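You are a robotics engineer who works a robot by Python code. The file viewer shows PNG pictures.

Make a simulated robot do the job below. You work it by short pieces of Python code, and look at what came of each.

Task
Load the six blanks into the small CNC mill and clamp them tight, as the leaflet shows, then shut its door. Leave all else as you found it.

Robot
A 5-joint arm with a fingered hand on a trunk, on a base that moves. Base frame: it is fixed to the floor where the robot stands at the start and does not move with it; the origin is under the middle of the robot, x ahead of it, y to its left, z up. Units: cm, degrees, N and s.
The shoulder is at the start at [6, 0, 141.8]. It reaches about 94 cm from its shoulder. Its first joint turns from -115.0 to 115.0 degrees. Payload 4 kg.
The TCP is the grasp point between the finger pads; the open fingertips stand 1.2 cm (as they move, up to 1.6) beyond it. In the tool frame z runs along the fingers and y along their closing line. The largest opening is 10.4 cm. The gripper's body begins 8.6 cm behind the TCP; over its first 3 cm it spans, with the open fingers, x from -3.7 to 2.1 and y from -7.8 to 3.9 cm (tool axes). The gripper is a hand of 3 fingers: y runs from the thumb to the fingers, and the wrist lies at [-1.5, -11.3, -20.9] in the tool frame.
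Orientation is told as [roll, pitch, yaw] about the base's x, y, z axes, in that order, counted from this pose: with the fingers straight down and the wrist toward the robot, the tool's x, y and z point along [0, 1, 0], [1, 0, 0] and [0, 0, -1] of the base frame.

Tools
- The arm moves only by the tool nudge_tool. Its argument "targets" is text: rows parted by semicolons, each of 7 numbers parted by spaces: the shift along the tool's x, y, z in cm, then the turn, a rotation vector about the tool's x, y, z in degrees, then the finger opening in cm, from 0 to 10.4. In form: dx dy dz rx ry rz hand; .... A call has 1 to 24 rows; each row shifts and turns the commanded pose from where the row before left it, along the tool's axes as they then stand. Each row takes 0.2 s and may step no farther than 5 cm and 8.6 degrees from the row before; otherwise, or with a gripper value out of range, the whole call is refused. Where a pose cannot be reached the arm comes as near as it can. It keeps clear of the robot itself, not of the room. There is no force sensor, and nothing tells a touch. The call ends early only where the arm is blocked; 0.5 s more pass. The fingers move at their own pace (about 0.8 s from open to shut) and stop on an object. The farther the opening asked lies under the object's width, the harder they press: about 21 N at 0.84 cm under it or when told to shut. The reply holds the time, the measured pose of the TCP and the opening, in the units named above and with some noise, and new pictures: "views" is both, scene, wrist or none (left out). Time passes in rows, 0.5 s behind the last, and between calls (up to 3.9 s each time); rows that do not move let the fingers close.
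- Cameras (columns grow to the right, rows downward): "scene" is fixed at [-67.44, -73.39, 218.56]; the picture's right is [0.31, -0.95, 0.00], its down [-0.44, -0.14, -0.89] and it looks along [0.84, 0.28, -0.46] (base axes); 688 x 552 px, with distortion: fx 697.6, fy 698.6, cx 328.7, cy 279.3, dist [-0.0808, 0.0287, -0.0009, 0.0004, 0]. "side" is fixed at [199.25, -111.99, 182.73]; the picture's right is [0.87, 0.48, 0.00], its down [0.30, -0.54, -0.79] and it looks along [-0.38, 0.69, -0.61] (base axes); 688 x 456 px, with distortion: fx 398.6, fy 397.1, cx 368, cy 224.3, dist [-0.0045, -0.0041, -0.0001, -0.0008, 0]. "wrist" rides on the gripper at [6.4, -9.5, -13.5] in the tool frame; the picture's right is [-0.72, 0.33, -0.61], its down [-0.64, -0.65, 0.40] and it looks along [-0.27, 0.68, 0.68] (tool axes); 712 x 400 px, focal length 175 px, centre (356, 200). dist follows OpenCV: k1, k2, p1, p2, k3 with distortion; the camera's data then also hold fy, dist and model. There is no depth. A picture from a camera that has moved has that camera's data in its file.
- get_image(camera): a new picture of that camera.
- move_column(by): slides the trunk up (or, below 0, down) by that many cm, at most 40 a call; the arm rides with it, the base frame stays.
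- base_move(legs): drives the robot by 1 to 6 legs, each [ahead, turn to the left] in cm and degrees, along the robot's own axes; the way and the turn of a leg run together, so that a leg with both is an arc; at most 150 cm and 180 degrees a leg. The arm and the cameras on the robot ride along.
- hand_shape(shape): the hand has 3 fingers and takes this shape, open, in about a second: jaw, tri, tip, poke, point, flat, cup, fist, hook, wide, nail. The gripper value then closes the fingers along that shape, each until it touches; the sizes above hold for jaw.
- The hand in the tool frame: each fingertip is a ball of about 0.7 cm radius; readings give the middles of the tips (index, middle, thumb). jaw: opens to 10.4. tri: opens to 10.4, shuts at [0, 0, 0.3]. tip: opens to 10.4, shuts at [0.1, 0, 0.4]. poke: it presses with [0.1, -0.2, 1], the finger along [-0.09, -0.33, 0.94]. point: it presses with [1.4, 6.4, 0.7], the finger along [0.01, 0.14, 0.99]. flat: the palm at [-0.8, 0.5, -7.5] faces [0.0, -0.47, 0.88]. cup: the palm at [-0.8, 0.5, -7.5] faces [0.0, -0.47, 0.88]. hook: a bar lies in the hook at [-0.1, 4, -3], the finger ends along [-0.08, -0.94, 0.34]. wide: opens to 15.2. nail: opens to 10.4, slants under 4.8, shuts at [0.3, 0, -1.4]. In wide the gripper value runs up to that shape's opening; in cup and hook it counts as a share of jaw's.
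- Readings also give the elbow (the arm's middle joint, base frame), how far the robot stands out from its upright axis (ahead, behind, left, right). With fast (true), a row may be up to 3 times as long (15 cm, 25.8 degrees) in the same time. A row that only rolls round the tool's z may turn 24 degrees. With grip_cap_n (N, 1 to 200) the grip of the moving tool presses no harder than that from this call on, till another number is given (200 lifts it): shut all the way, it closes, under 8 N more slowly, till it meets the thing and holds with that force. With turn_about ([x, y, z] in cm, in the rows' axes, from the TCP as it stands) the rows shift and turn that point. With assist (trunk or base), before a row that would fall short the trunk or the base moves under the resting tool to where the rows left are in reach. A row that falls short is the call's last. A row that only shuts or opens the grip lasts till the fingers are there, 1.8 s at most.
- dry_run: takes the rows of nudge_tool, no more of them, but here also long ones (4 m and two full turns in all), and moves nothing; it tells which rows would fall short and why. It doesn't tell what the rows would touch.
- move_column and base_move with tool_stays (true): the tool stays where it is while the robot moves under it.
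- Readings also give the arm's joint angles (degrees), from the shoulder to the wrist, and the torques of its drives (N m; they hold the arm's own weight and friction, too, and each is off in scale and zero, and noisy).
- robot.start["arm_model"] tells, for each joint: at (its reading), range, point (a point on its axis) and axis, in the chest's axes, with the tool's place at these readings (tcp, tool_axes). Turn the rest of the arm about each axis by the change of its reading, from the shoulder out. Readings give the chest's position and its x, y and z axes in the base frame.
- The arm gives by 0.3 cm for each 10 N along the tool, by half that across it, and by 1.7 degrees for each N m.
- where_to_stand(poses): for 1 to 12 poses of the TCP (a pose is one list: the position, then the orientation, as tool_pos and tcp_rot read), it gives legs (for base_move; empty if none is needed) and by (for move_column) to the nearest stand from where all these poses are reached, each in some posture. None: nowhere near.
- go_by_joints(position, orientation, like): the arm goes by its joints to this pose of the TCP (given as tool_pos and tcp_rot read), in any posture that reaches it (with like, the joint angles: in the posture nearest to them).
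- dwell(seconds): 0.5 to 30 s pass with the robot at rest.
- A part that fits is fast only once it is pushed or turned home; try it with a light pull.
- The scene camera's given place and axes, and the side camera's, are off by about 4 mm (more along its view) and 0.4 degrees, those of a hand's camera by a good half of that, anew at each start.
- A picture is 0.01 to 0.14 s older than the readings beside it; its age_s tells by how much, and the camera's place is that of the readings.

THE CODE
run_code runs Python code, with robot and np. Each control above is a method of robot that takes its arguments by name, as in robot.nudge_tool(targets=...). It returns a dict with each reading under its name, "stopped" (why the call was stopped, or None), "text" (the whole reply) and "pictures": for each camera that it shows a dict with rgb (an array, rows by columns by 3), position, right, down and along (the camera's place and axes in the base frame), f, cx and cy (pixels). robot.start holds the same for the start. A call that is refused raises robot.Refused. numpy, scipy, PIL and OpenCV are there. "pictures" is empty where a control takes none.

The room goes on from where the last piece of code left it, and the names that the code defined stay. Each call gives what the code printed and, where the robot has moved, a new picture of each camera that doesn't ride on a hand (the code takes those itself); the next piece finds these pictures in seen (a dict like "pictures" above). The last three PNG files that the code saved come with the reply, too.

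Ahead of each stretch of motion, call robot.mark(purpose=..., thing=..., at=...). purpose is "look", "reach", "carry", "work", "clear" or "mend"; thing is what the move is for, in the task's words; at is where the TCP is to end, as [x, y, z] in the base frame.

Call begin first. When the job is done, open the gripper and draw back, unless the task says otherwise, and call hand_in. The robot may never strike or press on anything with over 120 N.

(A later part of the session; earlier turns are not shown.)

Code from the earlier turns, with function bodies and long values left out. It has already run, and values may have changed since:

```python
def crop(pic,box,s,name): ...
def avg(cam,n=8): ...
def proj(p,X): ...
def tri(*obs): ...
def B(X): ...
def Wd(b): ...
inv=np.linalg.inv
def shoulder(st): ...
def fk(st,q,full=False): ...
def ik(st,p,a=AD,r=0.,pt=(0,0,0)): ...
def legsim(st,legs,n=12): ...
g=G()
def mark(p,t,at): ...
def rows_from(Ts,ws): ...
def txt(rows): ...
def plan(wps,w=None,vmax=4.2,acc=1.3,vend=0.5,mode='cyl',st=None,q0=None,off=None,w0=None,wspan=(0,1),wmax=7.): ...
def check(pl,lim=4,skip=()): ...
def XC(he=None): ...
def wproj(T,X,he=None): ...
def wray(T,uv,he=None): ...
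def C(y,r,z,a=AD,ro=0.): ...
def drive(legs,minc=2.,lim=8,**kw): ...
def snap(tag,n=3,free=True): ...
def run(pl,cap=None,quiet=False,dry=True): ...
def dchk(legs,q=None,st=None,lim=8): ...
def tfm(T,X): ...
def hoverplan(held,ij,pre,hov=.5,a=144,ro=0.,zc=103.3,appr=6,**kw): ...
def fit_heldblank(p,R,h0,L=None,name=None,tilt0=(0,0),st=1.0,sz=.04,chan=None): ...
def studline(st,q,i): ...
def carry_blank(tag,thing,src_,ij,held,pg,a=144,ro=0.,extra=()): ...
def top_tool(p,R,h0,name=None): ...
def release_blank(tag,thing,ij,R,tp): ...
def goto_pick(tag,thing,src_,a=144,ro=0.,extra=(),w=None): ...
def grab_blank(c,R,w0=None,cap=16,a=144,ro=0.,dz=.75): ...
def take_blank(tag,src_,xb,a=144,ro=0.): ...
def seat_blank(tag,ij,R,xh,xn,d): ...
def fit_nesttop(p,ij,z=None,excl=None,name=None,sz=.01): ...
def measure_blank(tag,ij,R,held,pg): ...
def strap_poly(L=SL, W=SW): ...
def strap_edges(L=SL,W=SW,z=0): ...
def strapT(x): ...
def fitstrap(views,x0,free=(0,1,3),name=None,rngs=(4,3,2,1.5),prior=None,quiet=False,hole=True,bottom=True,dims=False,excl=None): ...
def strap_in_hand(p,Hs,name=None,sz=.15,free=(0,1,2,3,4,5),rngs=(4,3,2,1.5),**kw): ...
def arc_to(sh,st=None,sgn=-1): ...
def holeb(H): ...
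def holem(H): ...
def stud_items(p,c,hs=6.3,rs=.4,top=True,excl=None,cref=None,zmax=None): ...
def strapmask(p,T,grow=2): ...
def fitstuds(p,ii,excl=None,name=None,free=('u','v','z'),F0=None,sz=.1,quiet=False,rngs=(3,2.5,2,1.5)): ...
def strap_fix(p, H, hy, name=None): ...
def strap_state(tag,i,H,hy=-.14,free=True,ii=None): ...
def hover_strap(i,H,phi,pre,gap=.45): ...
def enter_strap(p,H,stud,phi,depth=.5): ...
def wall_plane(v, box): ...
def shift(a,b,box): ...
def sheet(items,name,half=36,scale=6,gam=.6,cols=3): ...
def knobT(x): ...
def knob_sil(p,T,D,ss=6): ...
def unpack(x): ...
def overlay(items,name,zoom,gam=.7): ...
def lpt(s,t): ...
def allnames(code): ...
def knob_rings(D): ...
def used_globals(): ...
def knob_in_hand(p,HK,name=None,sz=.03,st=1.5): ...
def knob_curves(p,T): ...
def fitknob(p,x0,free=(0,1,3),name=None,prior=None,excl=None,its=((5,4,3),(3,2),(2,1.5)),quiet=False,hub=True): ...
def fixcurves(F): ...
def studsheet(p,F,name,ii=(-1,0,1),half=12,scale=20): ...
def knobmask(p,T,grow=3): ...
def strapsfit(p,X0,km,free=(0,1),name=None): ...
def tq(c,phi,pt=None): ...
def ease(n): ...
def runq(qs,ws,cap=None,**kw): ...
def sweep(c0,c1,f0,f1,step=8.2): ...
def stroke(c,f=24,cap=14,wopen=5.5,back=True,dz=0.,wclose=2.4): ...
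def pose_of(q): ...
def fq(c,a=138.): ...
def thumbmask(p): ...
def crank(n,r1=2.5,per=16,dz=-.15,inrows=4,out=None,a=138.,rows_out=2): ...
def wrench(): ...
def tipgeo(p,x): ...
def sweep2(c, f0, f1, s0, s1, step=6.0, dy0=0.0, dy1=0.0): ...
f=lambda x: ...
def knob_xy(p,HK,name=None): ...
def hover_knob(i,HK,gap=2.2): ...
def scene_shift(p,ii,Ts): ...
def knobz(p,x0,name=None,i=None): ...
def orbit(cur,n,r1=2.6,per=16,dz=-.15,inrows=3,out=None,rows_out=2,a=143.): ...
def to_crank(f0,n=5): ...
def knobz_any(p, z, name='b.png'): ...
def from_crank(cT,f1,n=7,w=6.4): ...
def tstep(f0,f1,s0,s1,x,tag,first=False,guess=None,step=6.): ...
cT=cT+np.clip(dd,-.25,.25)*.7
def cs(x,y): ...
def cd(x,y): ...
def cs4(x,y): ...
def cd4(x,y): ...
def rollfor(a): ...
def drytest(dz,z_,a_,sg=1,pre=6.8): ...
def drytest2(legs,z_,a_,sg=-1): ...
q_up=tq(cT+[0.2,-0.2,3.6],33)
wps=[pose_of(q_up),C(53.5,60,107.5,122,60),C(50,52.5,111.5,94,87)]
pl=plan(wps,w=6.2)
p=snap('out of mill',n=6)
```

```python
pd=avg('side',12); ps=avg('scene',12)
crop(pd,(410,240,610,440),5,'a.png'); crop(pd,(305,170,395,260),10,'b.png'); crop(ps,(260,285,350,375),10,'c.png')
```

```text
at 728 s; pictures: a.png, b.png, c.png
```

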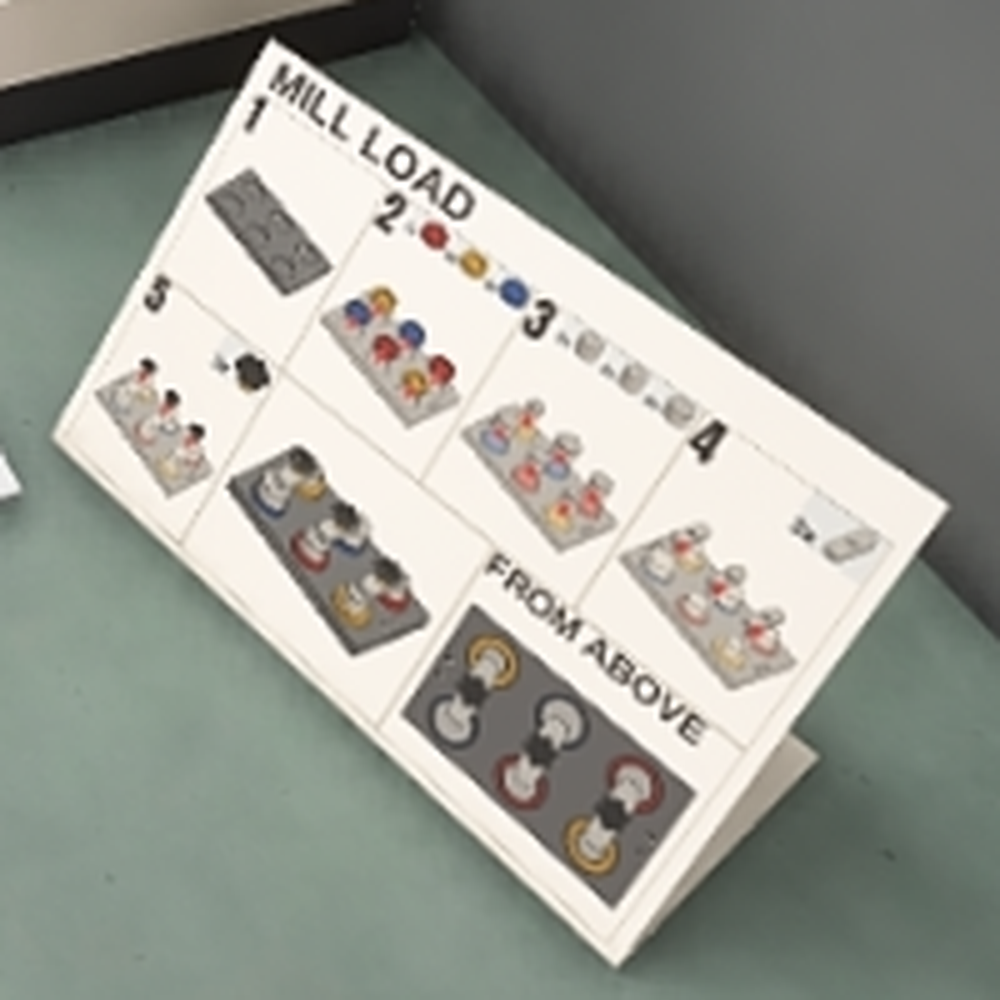

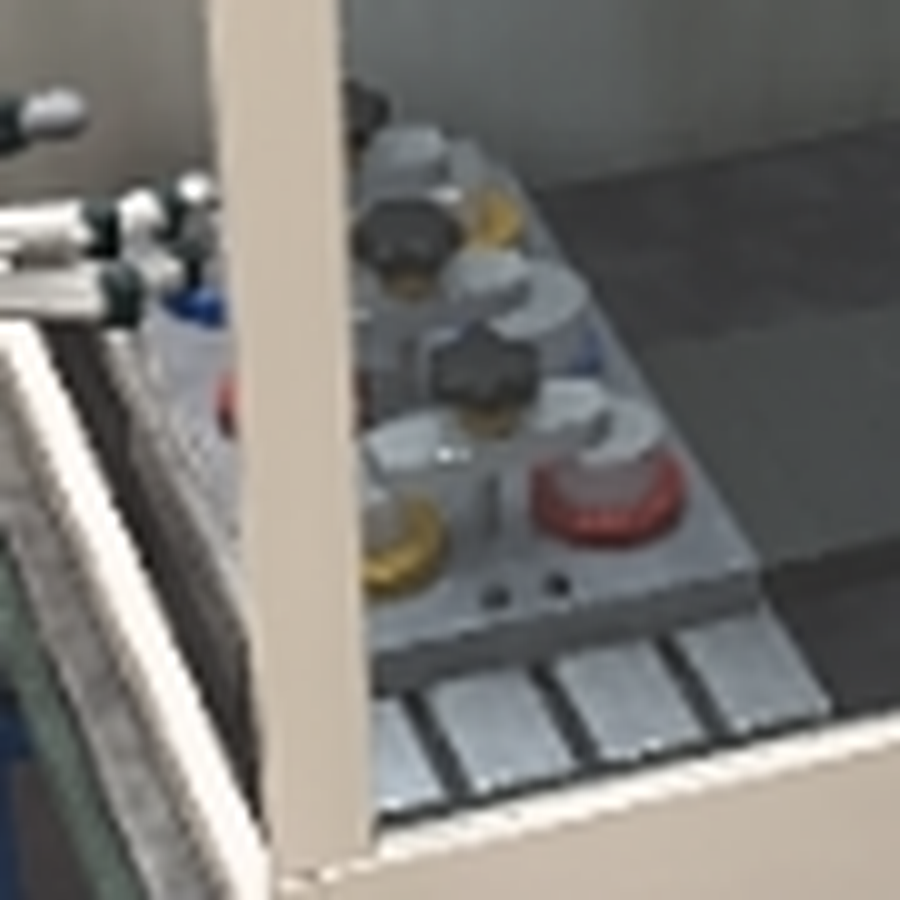

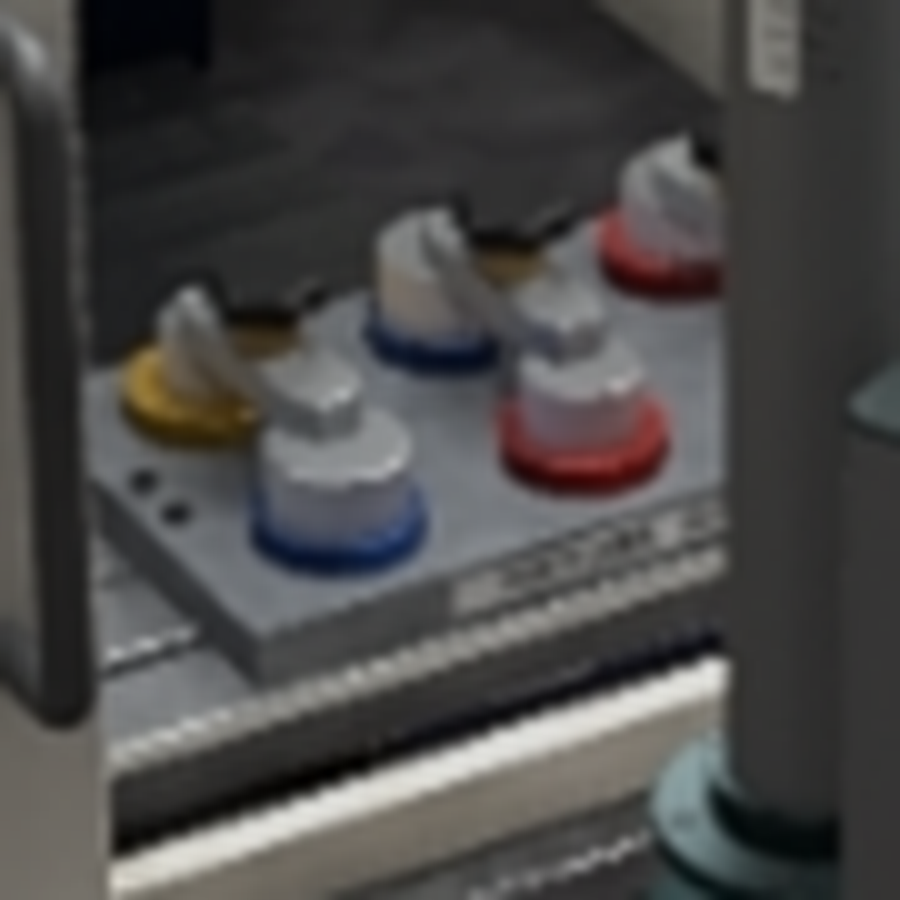

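```python
legs=[[-30,6]]; print(dchk(legs,lim=12))
st=legsim(g.sc,legs)[-1]
mark('reach','mill door handle',fk(st,g.qc)[:3,3])
drive(legs)
print(g.sc,shoulder(g.sc))
p=snap('pre handle',n=6); crop(p,(0,0,712,400),2,'a.png')
```

```text
{'rwall': (9.9, 'fing', 0), 'post': (7.5, 'fing', 0), 'cab': (10.7, 'thumb', 9), 'handle': (6.4, 'thumb', 11)}
legs [[-30.0, 6.0]] near {'post': (7.5, 'fing', 0), 'handle': (6.4, 'thumb', 11)}
stand [-58.77 -68.43  31.71 124.12] shoulder [-53.67 -65.27 124.12] d [-0.57  0.27 -0.13] dq [-0.55  0.12 -0.25  0.53 -0.1 ]
[-58.77 -68.43  31.71 124.12] [-53.67 -65.27 124.12]
snap 213 pre handle tcp [-46.21 -13.23 111.5 ] off [-0.22  0.13 -0.13] (z pic 111.46 read 111.42 cmd 111.63) tilt [-24.62  51.47] yhead 25.6
at 730 s; pictures: scene, side, a.png
```

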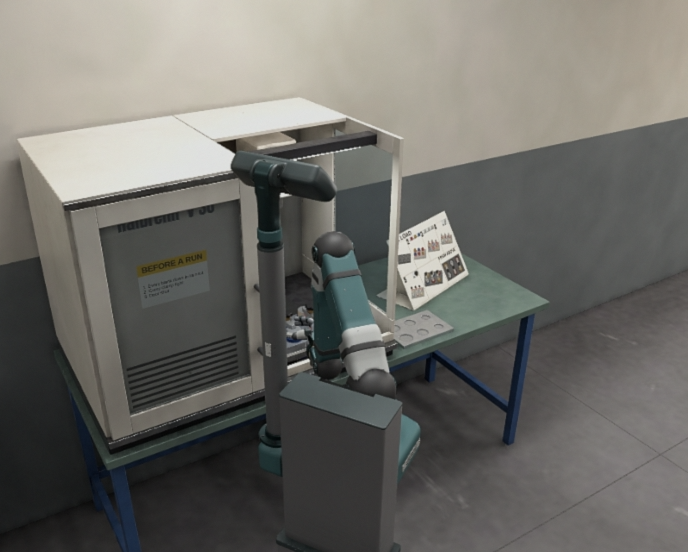

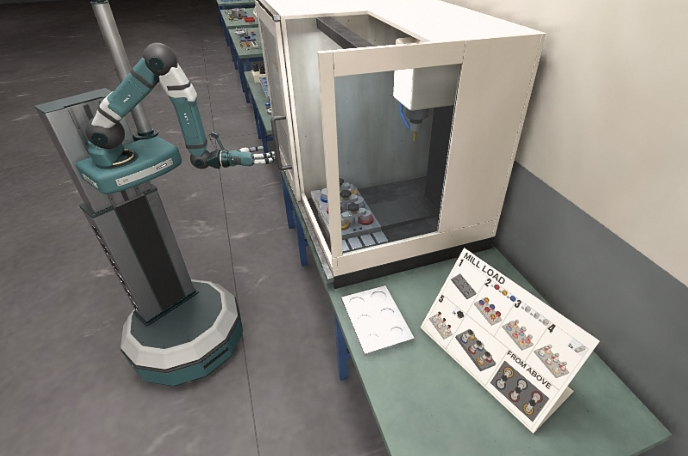

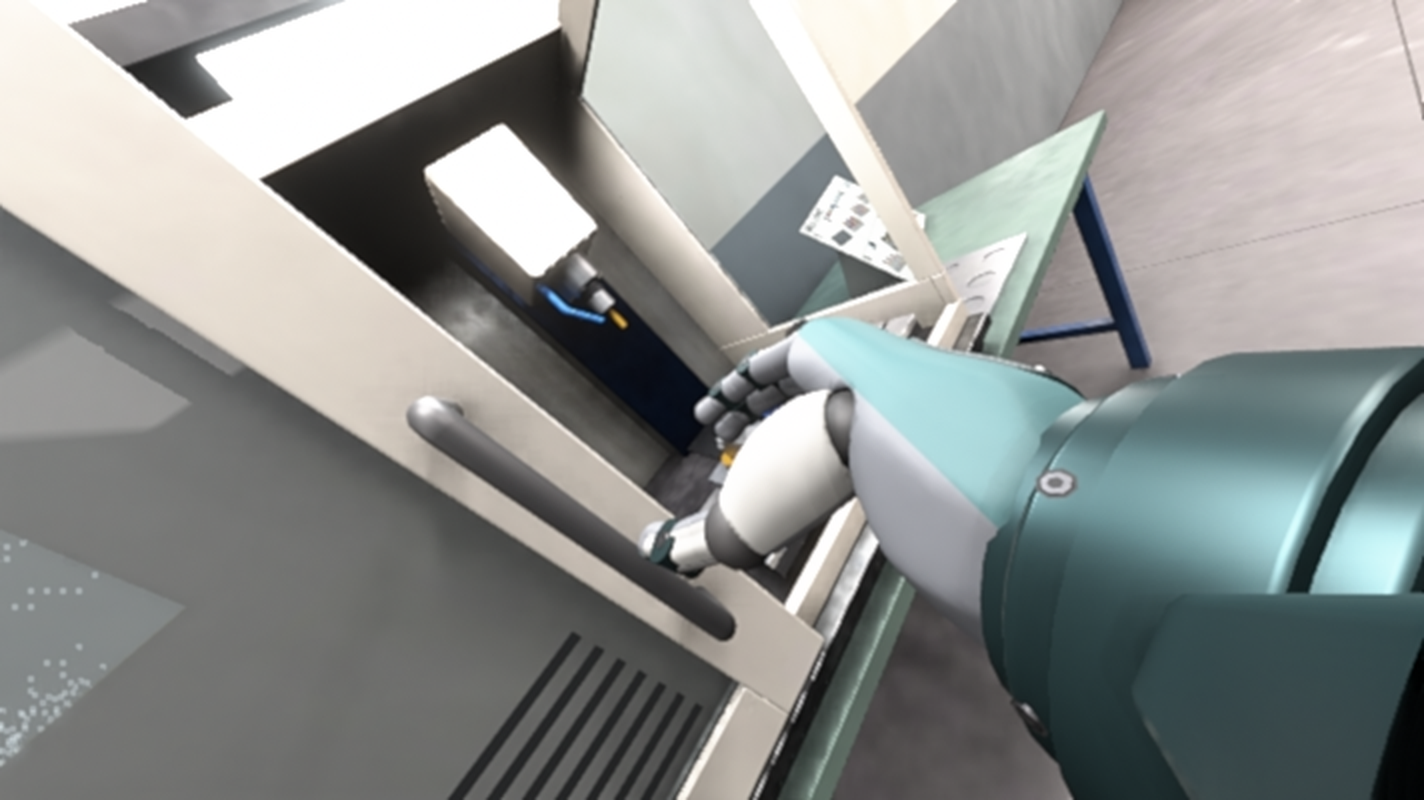

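```python
crop(p,(190,180,390,340),6,'a.png')
for z in (99,110,121): print(wproj(p['T'],np.array([-53.3,-7.7,z])), wproj(p['T'],np.array([-53.35,-2.85,z])))
pd=avg('side',8); crop(pd,(235,100,305,190),11,'b.png')
T=p['T']
for t in g.tips: X=(T@[*t,1])[:3]; print(X,(proj(pd,Wd(X))-[235,100]+.5)*11)
```

```text
[[361.36 324.54]] [[346.29 306.91]]
[[300.38 283.47]] [[293.59 270.32]]
[[213.3  224.82]] [[222.88 221.23]]
[-42.85 -11.16 112.03] [410.79 559.57]
[-42.93 -11.37 110.35] [411.43 602.96]
[-49.91 -14.59 111.56] [285.22 500.11]
at 730 s; pictures: a.png, b.png
```

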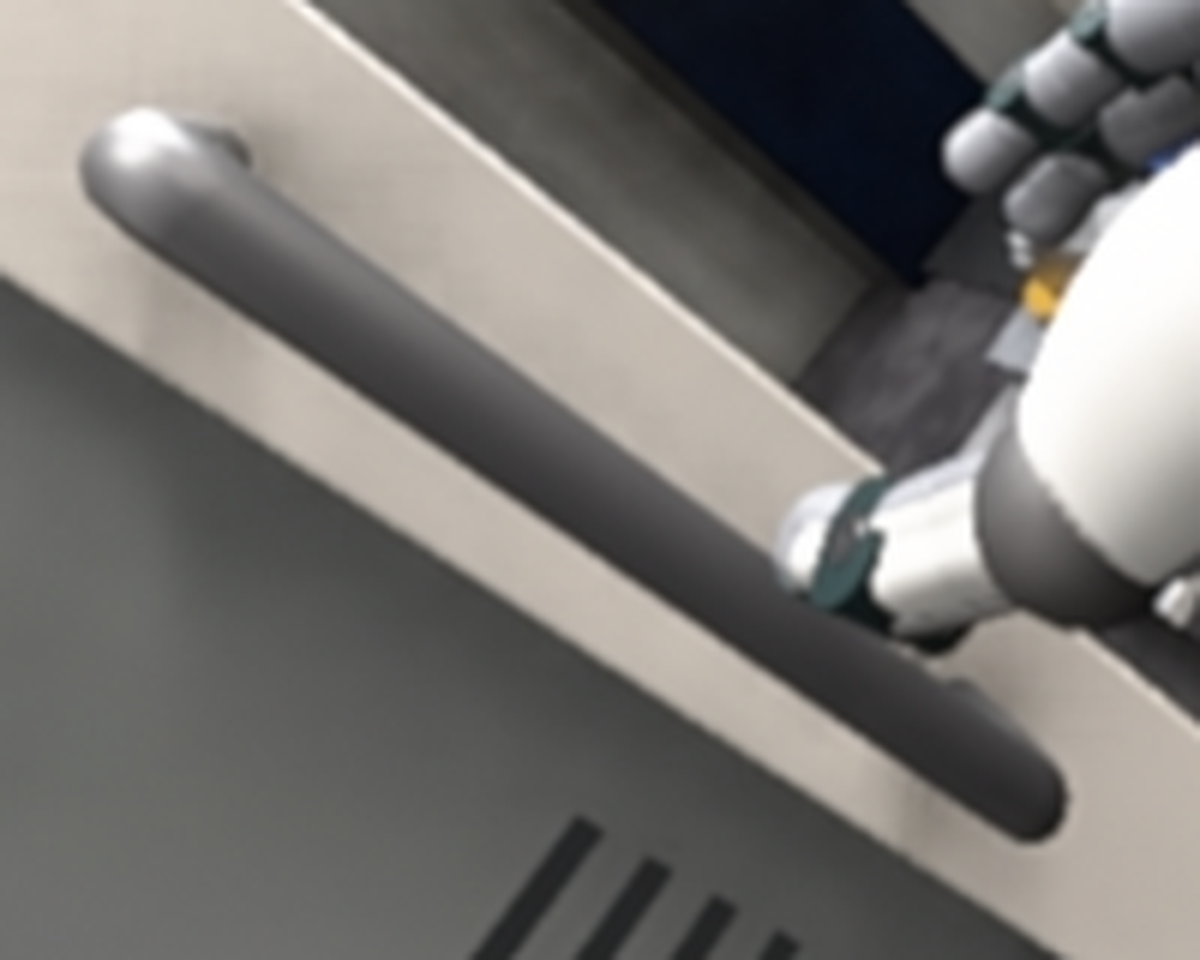

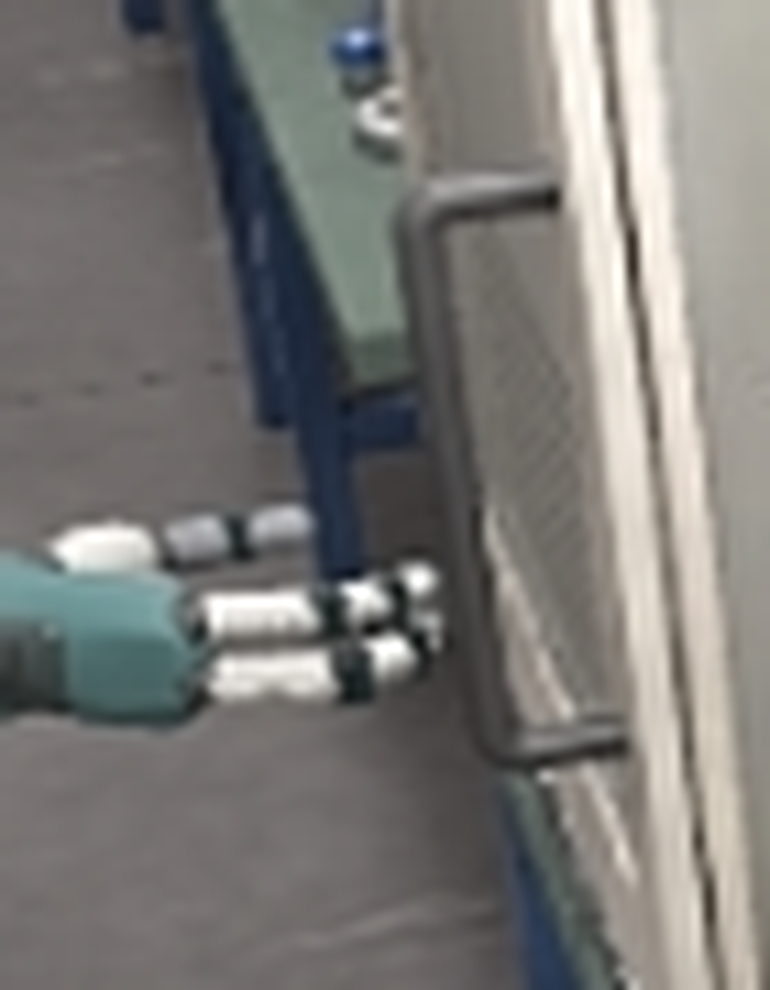

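```python
from scipy.optimize import least_squares
def cw(x,y): return np.array([190+x/6-.5,180+y/6-.5])
cam=(p['T']@XC())[:3,3]; print('cam',cam)
def az(uv):
    r_=wray(p['T'],uv); d=r_[1] if isinstance(r_,tuple) else r_
    return np.degrees(np.arctan2(d[1],d[0])), np.degrees(np.arctan2(d[2],np.hypot(d[0],d[1])))
for nm,pts in dict(left=[(150,250),(400,415),(700,618),(950,792)],right=[(330,228),(550,390),(740,530),(1040,762)],ends=[(140,165),(1025,800)],dooredge=[(310,0),(600,240),(870,465)],frame=[(0,275),(400,535),(1050,955)]).items():
    print(nm,[np.round(az(cw(*x)),2).tolist() for x in pts])
```

```text
cam [-49.14 -29.15 119.11]
Traceback (most recent call last):
  File "code309", line 8, in <module>
    print(nm,[np.round(az(cw(*x)),2).tolist() for x in pts])
                       ~~^^^^^^^^
  File "code309", line 6, in az
    return np.degrees(np.arctan2(d[1],d[0])), np.degrees(np.arctan2(d[2],np.hypot(d[0],d[1])))
                                 ~^^^
IndexError: index 1 is out of bounds for axis 0 with size 1
at 730 s; pictures: none, as the robot has not moved
```

```python
def az_(uv,p=None):
    r_=wray(p['T'],uv); d=np.ravel(r_[1] if isinstance(r_,tuple) else r_)
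    return np.degrees(np.arctan2(d[1],d[0])), np.degrees(np.arctan2(d[2],np.hypot(d[0],d[1])))
for nm,pts in dict(left=[(150,250),(400,415),(700,618),(950,792)],right=[(330,228),(550,390),(740,530),(1040,762)],ends=[(140,165),(1025,800)],dooredge=[(310,0),(600,240),(870,465)],frame=[(0,275),(400,535),(1050,955)]).items():
    print(nm,[np.round(az_(cw(*x),p),2).tolist() for x in pts])
```

```text
left [[100.16, 5.38], [99.97, -6.92], [99.88, -23.86], [99.99, -37.99]]
right [[95.35, 1.04], [95.36, -11.42], [95.38, -23.03], [95.91, -40.96]]
ends [[97.75, 8.1], [98.09, -41.12]]
dooredge [[88.14, 8.65], [88.33, -8.36], [88.6, -26.4]]
frame [[103.82, 8.28], [103.93, -10.4], [104.09, -44.67]]
at 730 s; pictures: none, as the robot has not moved
```

```python
HB=np.array([-52.05,-7.7,111.2]); PH=(0,0,-.1)
def dq(u,v=None,z=None): return ik(g.sc,np.array([u,HB[1] if v is None else v,HB[2] if z is None else z])-g.off,90.,90.,pt=PH)
qg=dq(HB[0]); Tg=fk(g.sc,qg); zd=Tg[:3,2]; print(qg,zd)
pg_=Tg[:3,3]+g.off
pl=plan([(*(pg_-3.4*zd),90.5,89.6),(*pg_,90.,90.)],w=6.2,mode='lin',vmax=2.6)
for q in pl['qs']:
    T=fk(g.sc,q); T[:3,3]+=g.off; print((inv(T)@[*HB,1])[:3])
print(check(pl,6,('handle',)))
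mark('reach','mill door handle',pg_)
run(pl); TAU0=g.tau.copy()
p=snap('at handle',n=4); crop(p,(220,120,460,340),4,'a.png')
```

```text
[-53.01  46.34 128.68 -85.02  90.  ] [-0.53  0.85  0.  ]
[ 0.35 -2.98  7.47]
[ 0.22 -2.02  6.62]
[ 0.08 -0.64  4.64]
[0.02 0.06 2.38]
[0.   0.09 0.76]
[-0.   0.  -0.1]
{'cab': (2.6, 'fing', 4)}
rows 5 t 731.7 tcp [-52.33  -7.82 111.14] err [-0.44 -0.07 -0.19] zs 124.12 w 6.21 tau [ -0.49 -10.81  -2.94  -1.11  -0.1 ]
snap 214 at handle tcp [-52.27  -7.8  111.24] off [-0.38 -0.05 -0.09] (z pic 111.24 read 111.14 cmd 111.33) tilt [-30.84  48.29] yhead 32.6
at 732 s; pictures: scene, side, a.png
```

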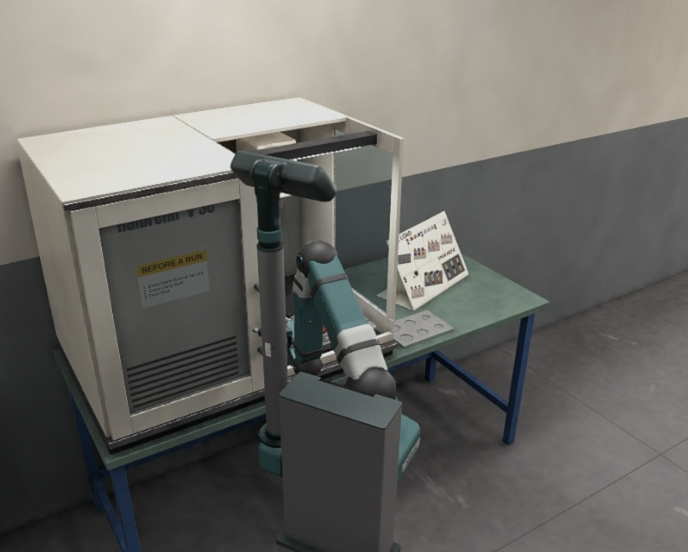

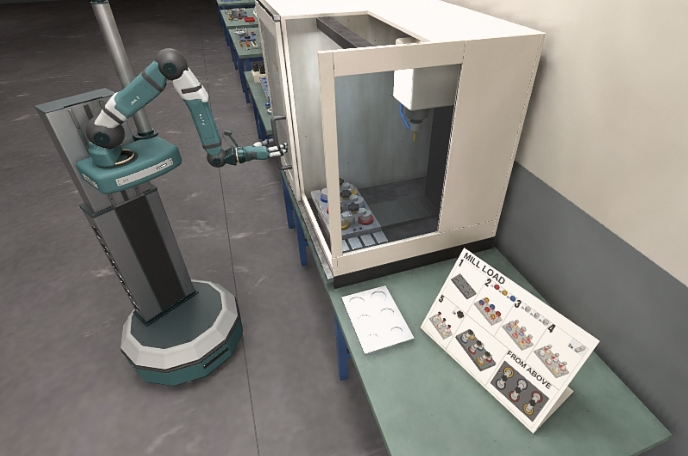

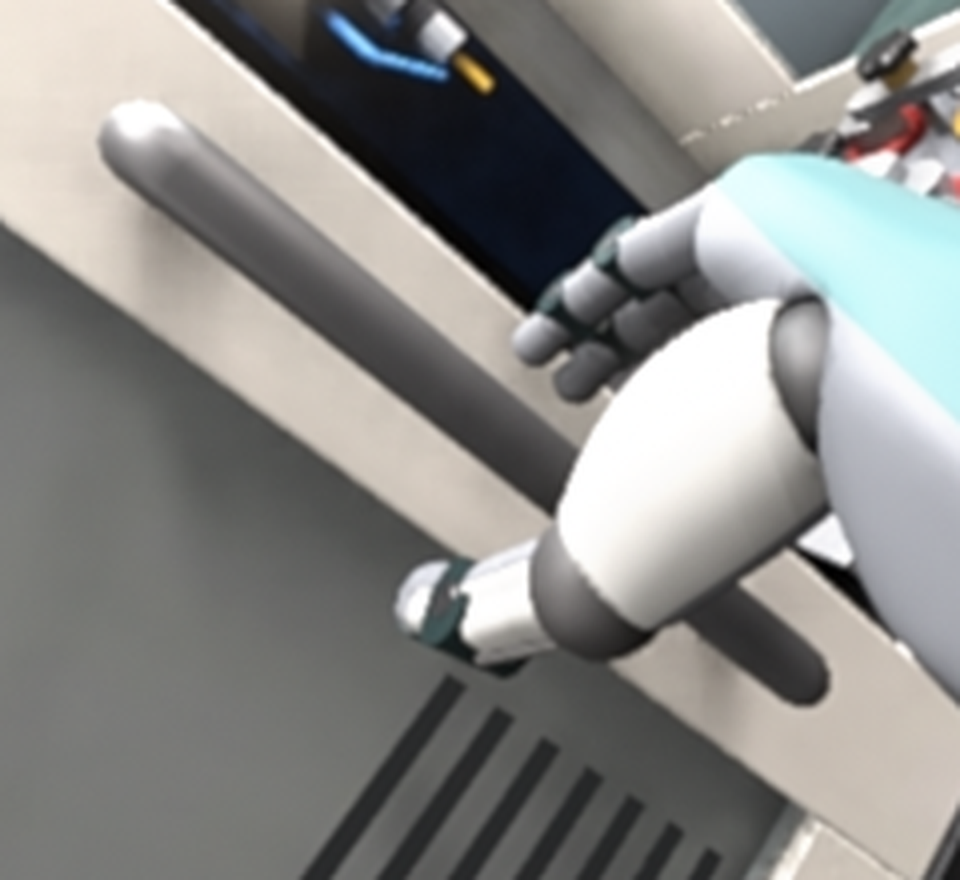

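```python
def cw2(x,y): return np.array([220+x/4-.5,120+y/4-.5])
cam=(p['T']@XC())[:3,3]; print('cam',cam)
for nm,pts in dict(left=[(150,205),(350,355),(545,505),(770,690)],right=[(230,165),(400,305),(570,443),(810,648)],ends=[(143,143),(800,678)]).items():
    print(nm,[np.round(az_(cw2(*x),p),2).tolist() for x in pts])
e=[az_(cw2(*x),p) for x in [(143,143),(800,678)]]; d=22/(np.tan(np.radians(e[0][1]))-np.tan(np.radians(e[1][1]))); a_=np.radians((e[0][0]+e[1][0])/2)
X=cam+[d*np.cos(a_),d*np.sin(a_),0]; X[2]=111.2; print(d,X,(inv(p['T'])@[*X,1])[:3],g.tips)
```

```text
cam [-52.89 -24.47 117.67]
left [[90.1, 11.91], [89.69, -5.72], [89.45, -25.24], [90.01, -45.68]]
right [[84.22, 9.97], [84.14, -6.14], [83.9, -23.81], [84.28, -46.29]]
ends [[86.98, 14.89], [87.24, -46.82]]
16.522808868391653 [-52.06  -7.97 111.2 ] [-0.04  0.08 -0.26] [[ 0.58  3.93  0.37]
 [-1.11  3.77  0.37]
 [ 0.08 -3.92  0.37]]
at 732 s; pictures: none, as the robot has not moved
```

```python
pc0=fk(g.sc,g.qc)@[*PH,1]; U0,V0,Z0=pc0[:3]; print(pc0)
def dqc(s,dv=0.): return ik(g.sc,np.array([U0+s,V0+s*np.tan(np.radians(.5))+dv,Z0]),90.,90.,pt=PH)
def wrench2():
    J=[]; T0=fk(g.sc,g.qc); P0=T0[:3,3]
    for j in range(5):
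        q=g.qc.copy(); q[j]+=.01; T1=fk(g.sc,q); J.append((T1[:3,3]-P0)/100/np.radians(.01))
    return np.array(J)
mark('work','mill door',fk(g.sc,dqc(50))[:3,3])
ss=[0,.6,1.8,3.6,5.8,8,9.6,10.4]
qs=[g.qc.copy()]+[dqc(s) for s in ss]; pl=dict(qs=qs,ws=np.array([0.5]*len(ss)),st=g.sc)
run(pl,200); print(g.tips,g.tau-TAU0)
p=snap('door 10',n=4,free=False); crop(p,(180,100,480,360),3,'a.png')
```

```text
[-51.83  -7.83 111.33   1.  ]
rows 8 t 734.8 tcp [-42.04  -7.42 111.11] err [-0.57  0.23 -0.22] zs 124.01 w 0.83 tau [  3.1  -10.04  -1.6   -0.4   -0.06]
[[ 0.58  0.73  0.3 ]
 [-1.07  0.75  0.34]
 [ 0.02 -1.17  0.22]] [3.59 0.77 1.34 0.71 0.04]
snap 215 door 10 tcp [-42.06  -7.33 111.08] off [-0.59  0.32 -0.25] (z pic 111.04 read 111.11 cmd 111.33) tilt [-22.18  52.83] yhead 22.8
at 735 s; pictures: scene, side, a.png
```

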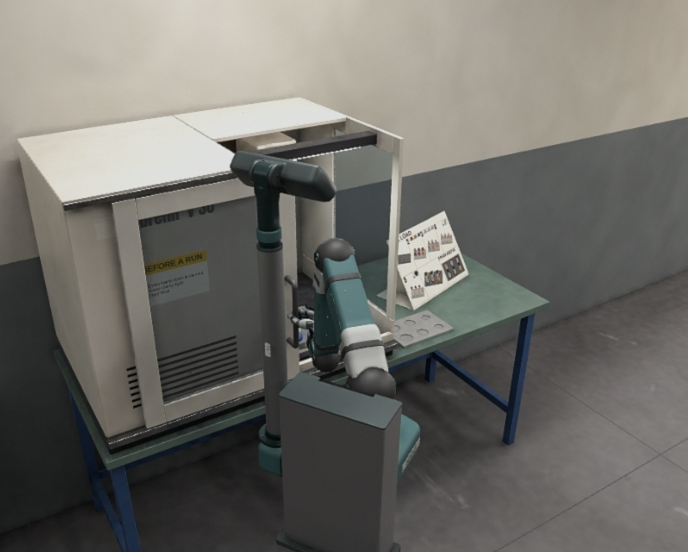

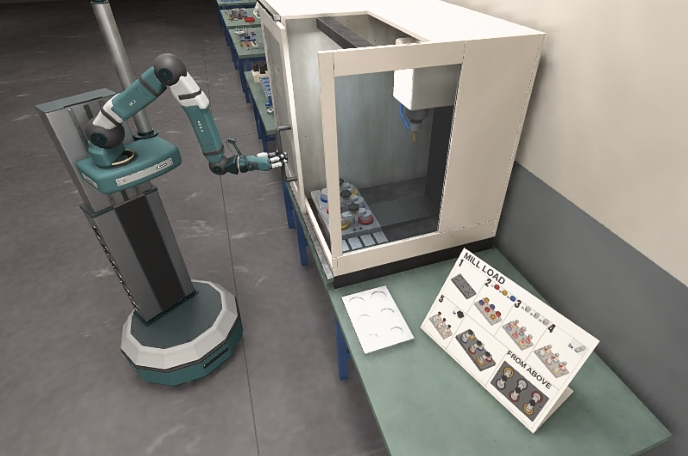

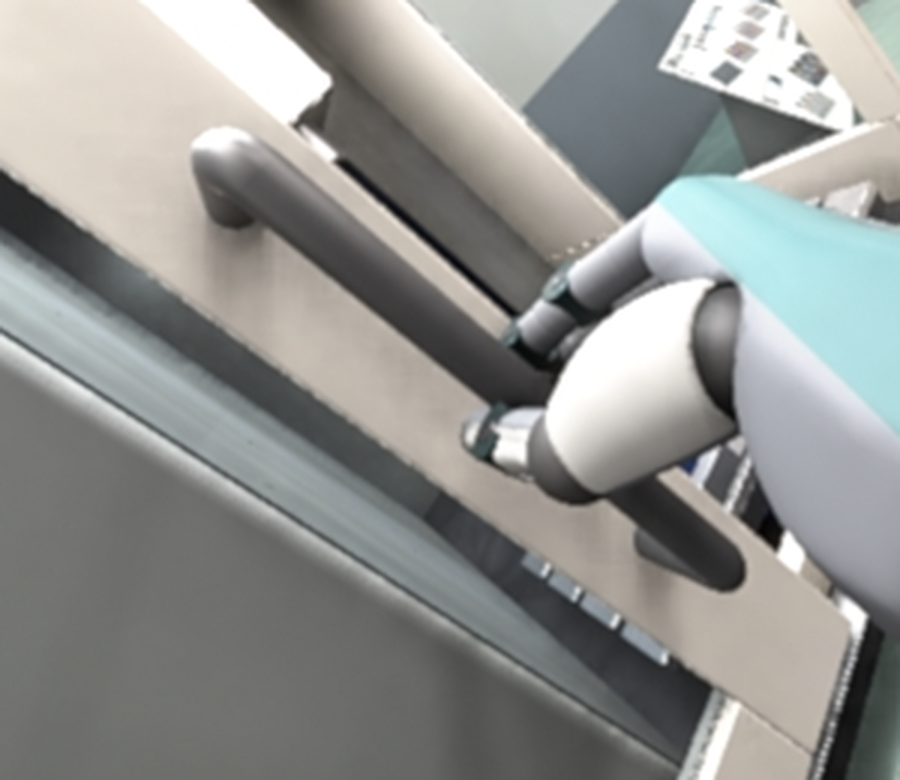

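```python
def barpos(p,e0,e1):
    cam=(p['T']@XC())[:3,3]; e=[az_(x,p) for x in (e0,e1)]; d=22/(np.tan(np.radians(e[0][1]))-np.tan(np.radians(e[1][1]))); a_=np.radians((e[0][0]+e[1][0])/2)
    X=cam+[d*np.cos(a_),d*np.sin(a_),0]; X[2]=111.2; print('az',e,'d',d,'bar',X,'in tool',(inv(p['T'])@[*X,1])[:3]); return X
c3=lambda x,y: np.array([180+x/3-.5,100+y/3-.5])
barpos(p,c3(224,158),c3(724,570))
ps=avg('scene',8); pd=avg('side',8); crop(ps,(260,120,420,400),4,'a.png'); crop(pd,(250,0,370,300),4,'b.png'); crop(p,(0,0,712,400),2,'c.png')
```

```text
az [(np.float64(76.84216159993657), np.float64(15.698968976448388)), (np.float64(76.75957920834266), np.float64(-47.039179063689915))] d 16.2372665399692 bar [-41.86  -7.85 111.2 ] in tool [ 0.12 -0.01 -0.56]
at 735 s; pictures: a.png, b.png, c.png
```

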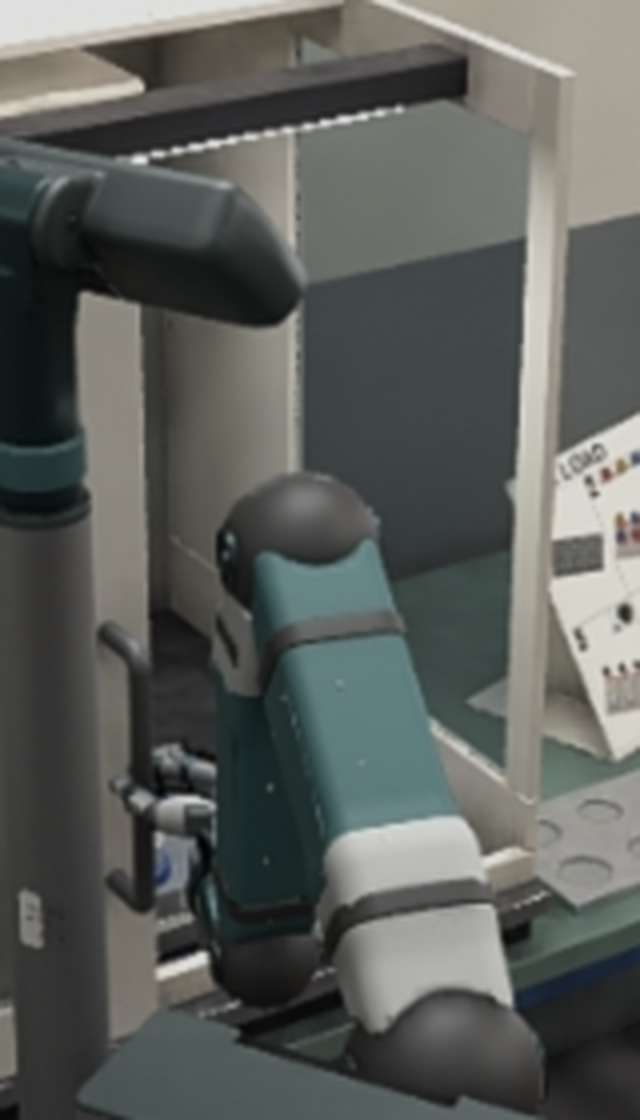

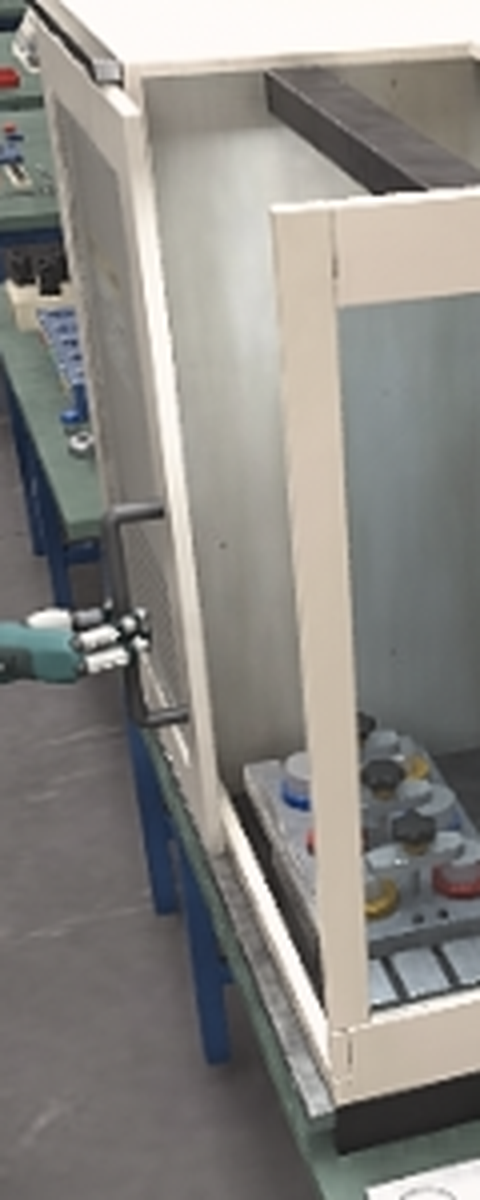

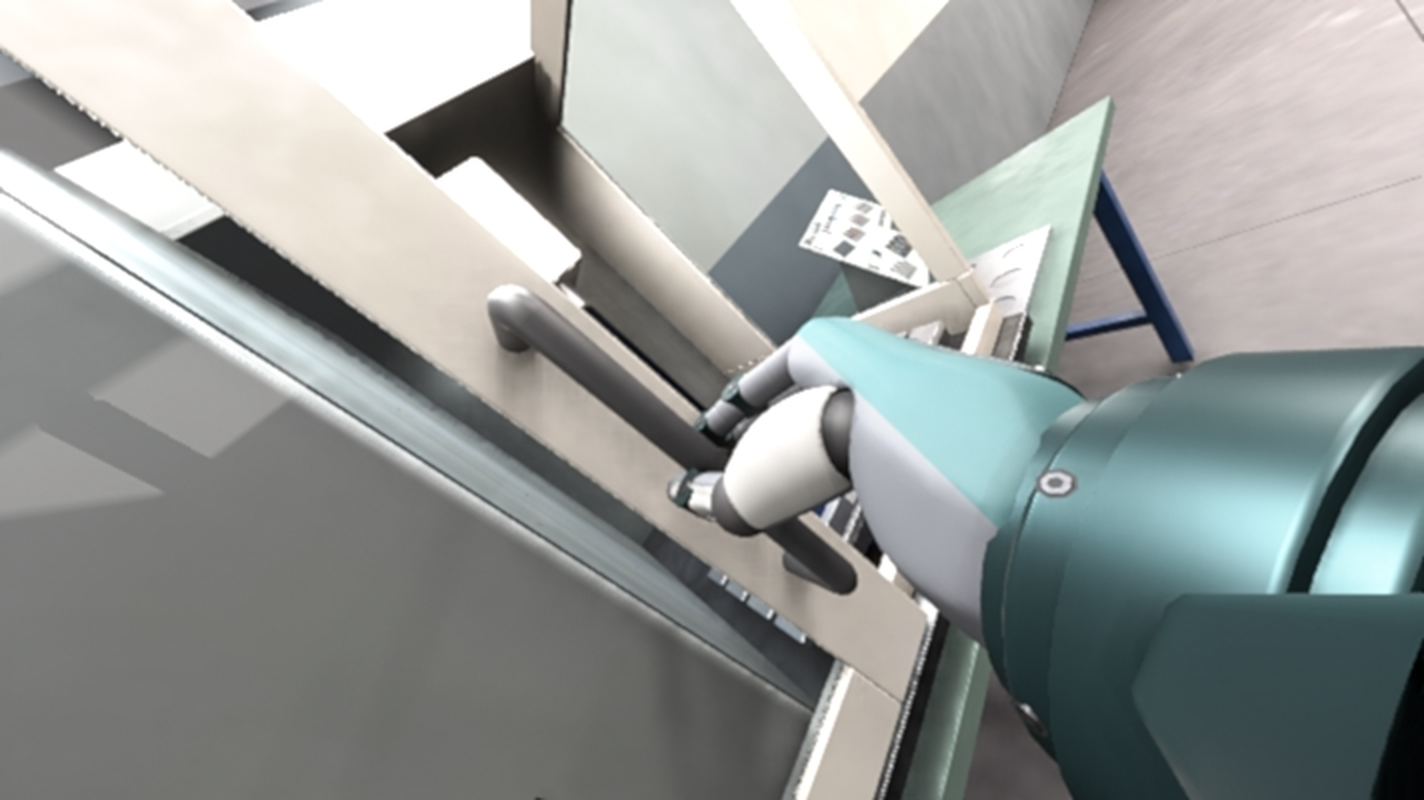

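```python
v=np.array([.7,1.7,2.7,3.4,3.8,3.8,3.8,3.8,3.6,3.1,2.4,1.7,1.,.5]); ss=10.4+np.cumsum(v); print(ss)
qs=[g.qc.copy()]+[dqc(s,.25*min(1,(s-10.4)/5)) for s in ss]; pl=dict(qs=qs,ws=np.array([0.5]*len(ss)),st=g.sc)
print(check(pl,5,('handle','cab')))
run(pl,200); print(g.tips,g.tau)
p=snap('door 46',n=4,free=False); crop(p,(0,0,712,400),2,'c.png')
ps=avg('scene',8); pd=avg('side',8); crop(ps,(320,110,440,370),4,'a.png'); crop(pd,(280,20,380,300),4,'b.png')
```

```text
[11.1 12.8 15.5 18.9 22.7 26.5 30.3 34.1 37.7 40.8 43.2 44.9 45.9 46.4]
{}
rows 14 t 738.2 tcp [ -5.97  -6.32 111.19] err [-0.55  0.75 -0.14] zs 124.01 w 0.42 tau [  3.82 -14.59  -6.63  -1.18   0.03]
[[ 0.56  0.88  0.37]
 [-1.05  0.88  0.44]
 [-0.08 -1.06  0.24]] [  3.82 -14.59  -6.63  -1.18   0.03]
snap 216 door 46 tcp [ -5.97  -6.38 111.16] off [-0.55  0.7  -0.17] (z pic 111.12 read 111.19 cmd 111.33) tilt [ 4.38 57.13] yhead -4.4
at 738 s; pictures: scene, side, c.png, a.png, b.png
```

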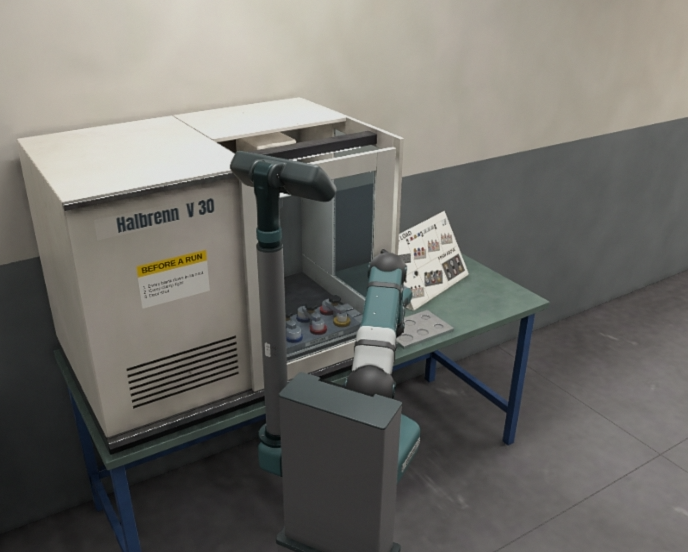

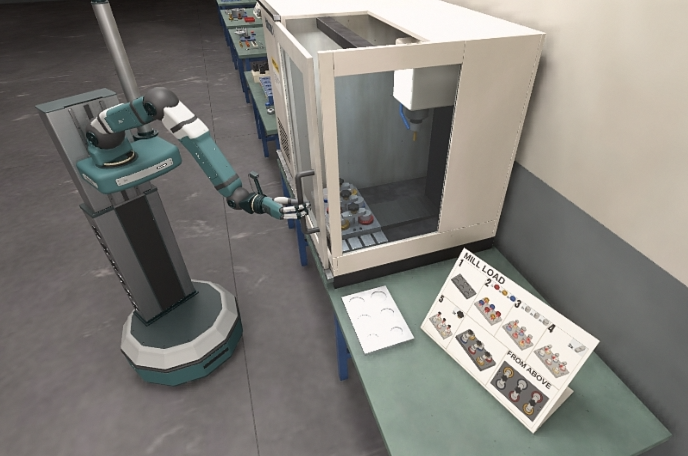

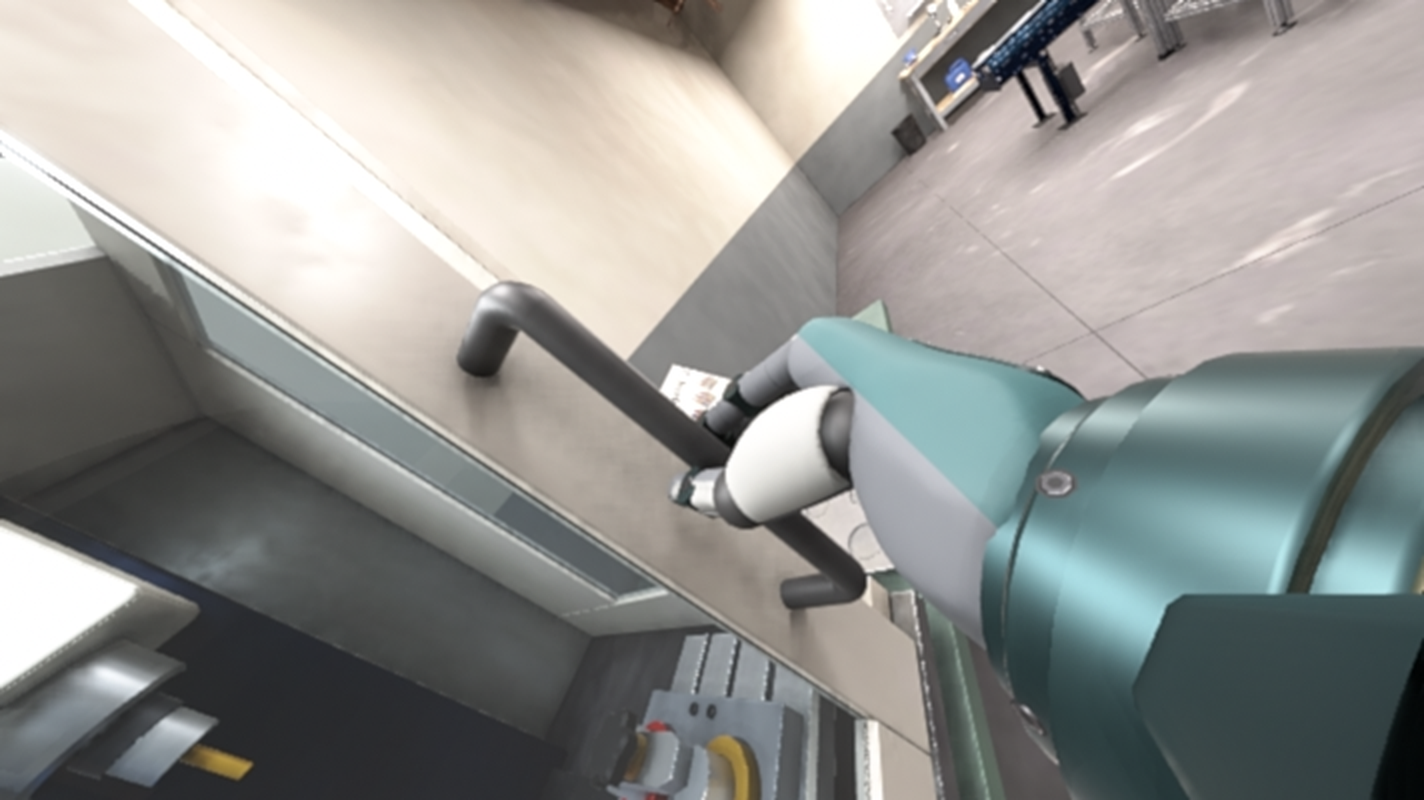

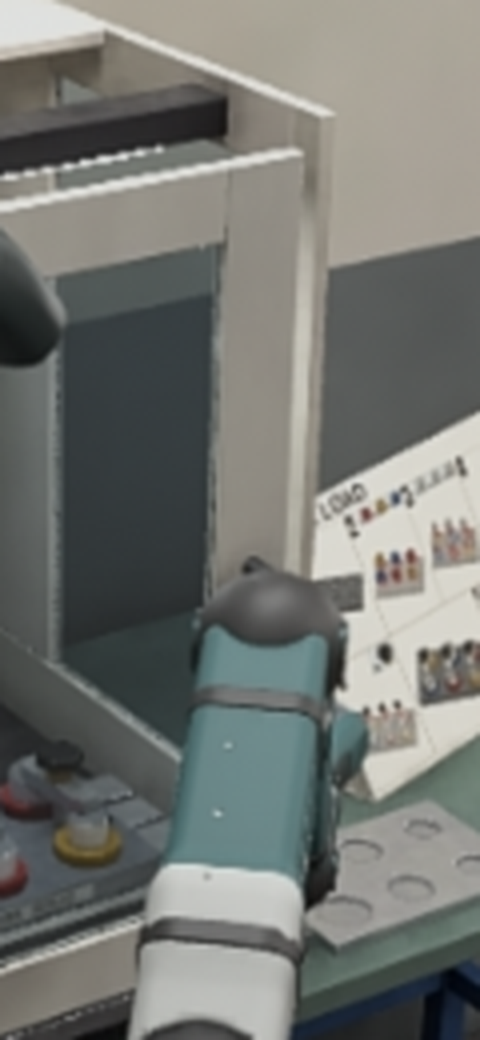

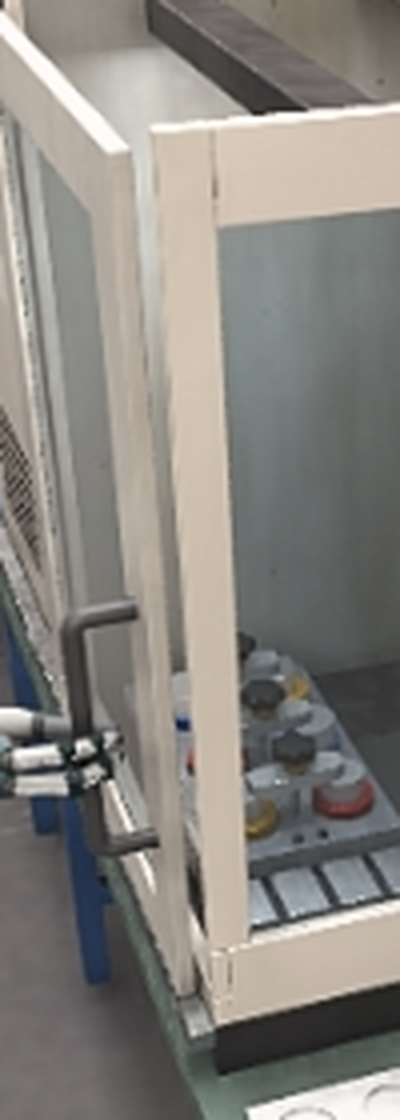

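```python
a4=lambda x,y:(320+x/4-.5,110+y/4-.5); b4=lambda x,y:(280+x/4-.5,20+y/4-.5)
for nm,a_,b_ in [('door top',a4(301,156),b4(108,155)),('post top',a4(334,116),b4(152,130))]:
    r_=tri((ps,a_),(pd,b_)); print(nm,B(r_[0]),r_[1])
barpos(p,(511/2-.5,303/2-.5),(850/2-.5,584/2-.5))
print(wrench2())
```

```text
door top [ -4.66  -2.03 155.05] [0.46, 0.46]
post top [ -0.4   -0.14 157.25] [0.3, 0.3]
az [(np.float64(49.23197515602448), np.float64(15.72495344045519)), (np.float64(49.47229308603727), np.float64(-48.04495401600526))] d 15.782786193335589 bar [ -6.25  -7.34 111.2 ] in tool [ 0.03 -0.2  -0.98]
[[ 0.58 -0.48  0.  ]
 [-0.09 -0.09 -0.76]
 [-0.18 -0.2  -0.45]
 [ 0.01  0.01 -0.24]
 [ 0.01 -0.01  0.04]]
at 738 s; pictures: none, as the robot has not moved
```

```python
v=np.array([.6,1.2,1.2,.9,.6,.5]); ss=46.4+np.cumsum(v); print(ss)
qs=[g.qc.copy()]+[dqc(s,.25+.45*min(1,(s-46.4)/2)) for s in ss]; pl=dict(qs=qs,ws=np.array([0.5]*len(ss)),st=g.sc)
run(pl,200); print(g.tips,g.tau)
p=snap('door 51',n=4,free=False); crop(p,(0,0,712,400),2,'c.png')
ps=avg('scene',8); pd=avg('side',8); crop(ps,(320,110,440,370),4,'a.png'); crop(pd,(280,20,380,300),4,'b.png')
```

```text
[47.  48.2 49.4 50.3 50.9 51.4]
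rows 6 t 739.9 tcp [ -1.08  -6.02 111.08] err [-0.66  0.56 -0.25] zs 123.99 w 0.58 tau [  5.73 -15.74  -7.97  -0.83   0.02]
[[ 0.56  0.88  0.37]
 [-1.05  0.88  0.44]
 [-0.01 -1.18  0.3 ]] [  5.73 -15.74  -7.97  -0.83   0.02]
snap 217 door 51 tcp [ -1.04  -6.02 111.12] off [-0.62  0.56 -0.21] (z pic 111.12 read 111.08 cmd 111.33) tilt [ 6.89 56.88] yhead -6.9
at 740 s; pictures: scene, side, c.png, a.png, b.png
```

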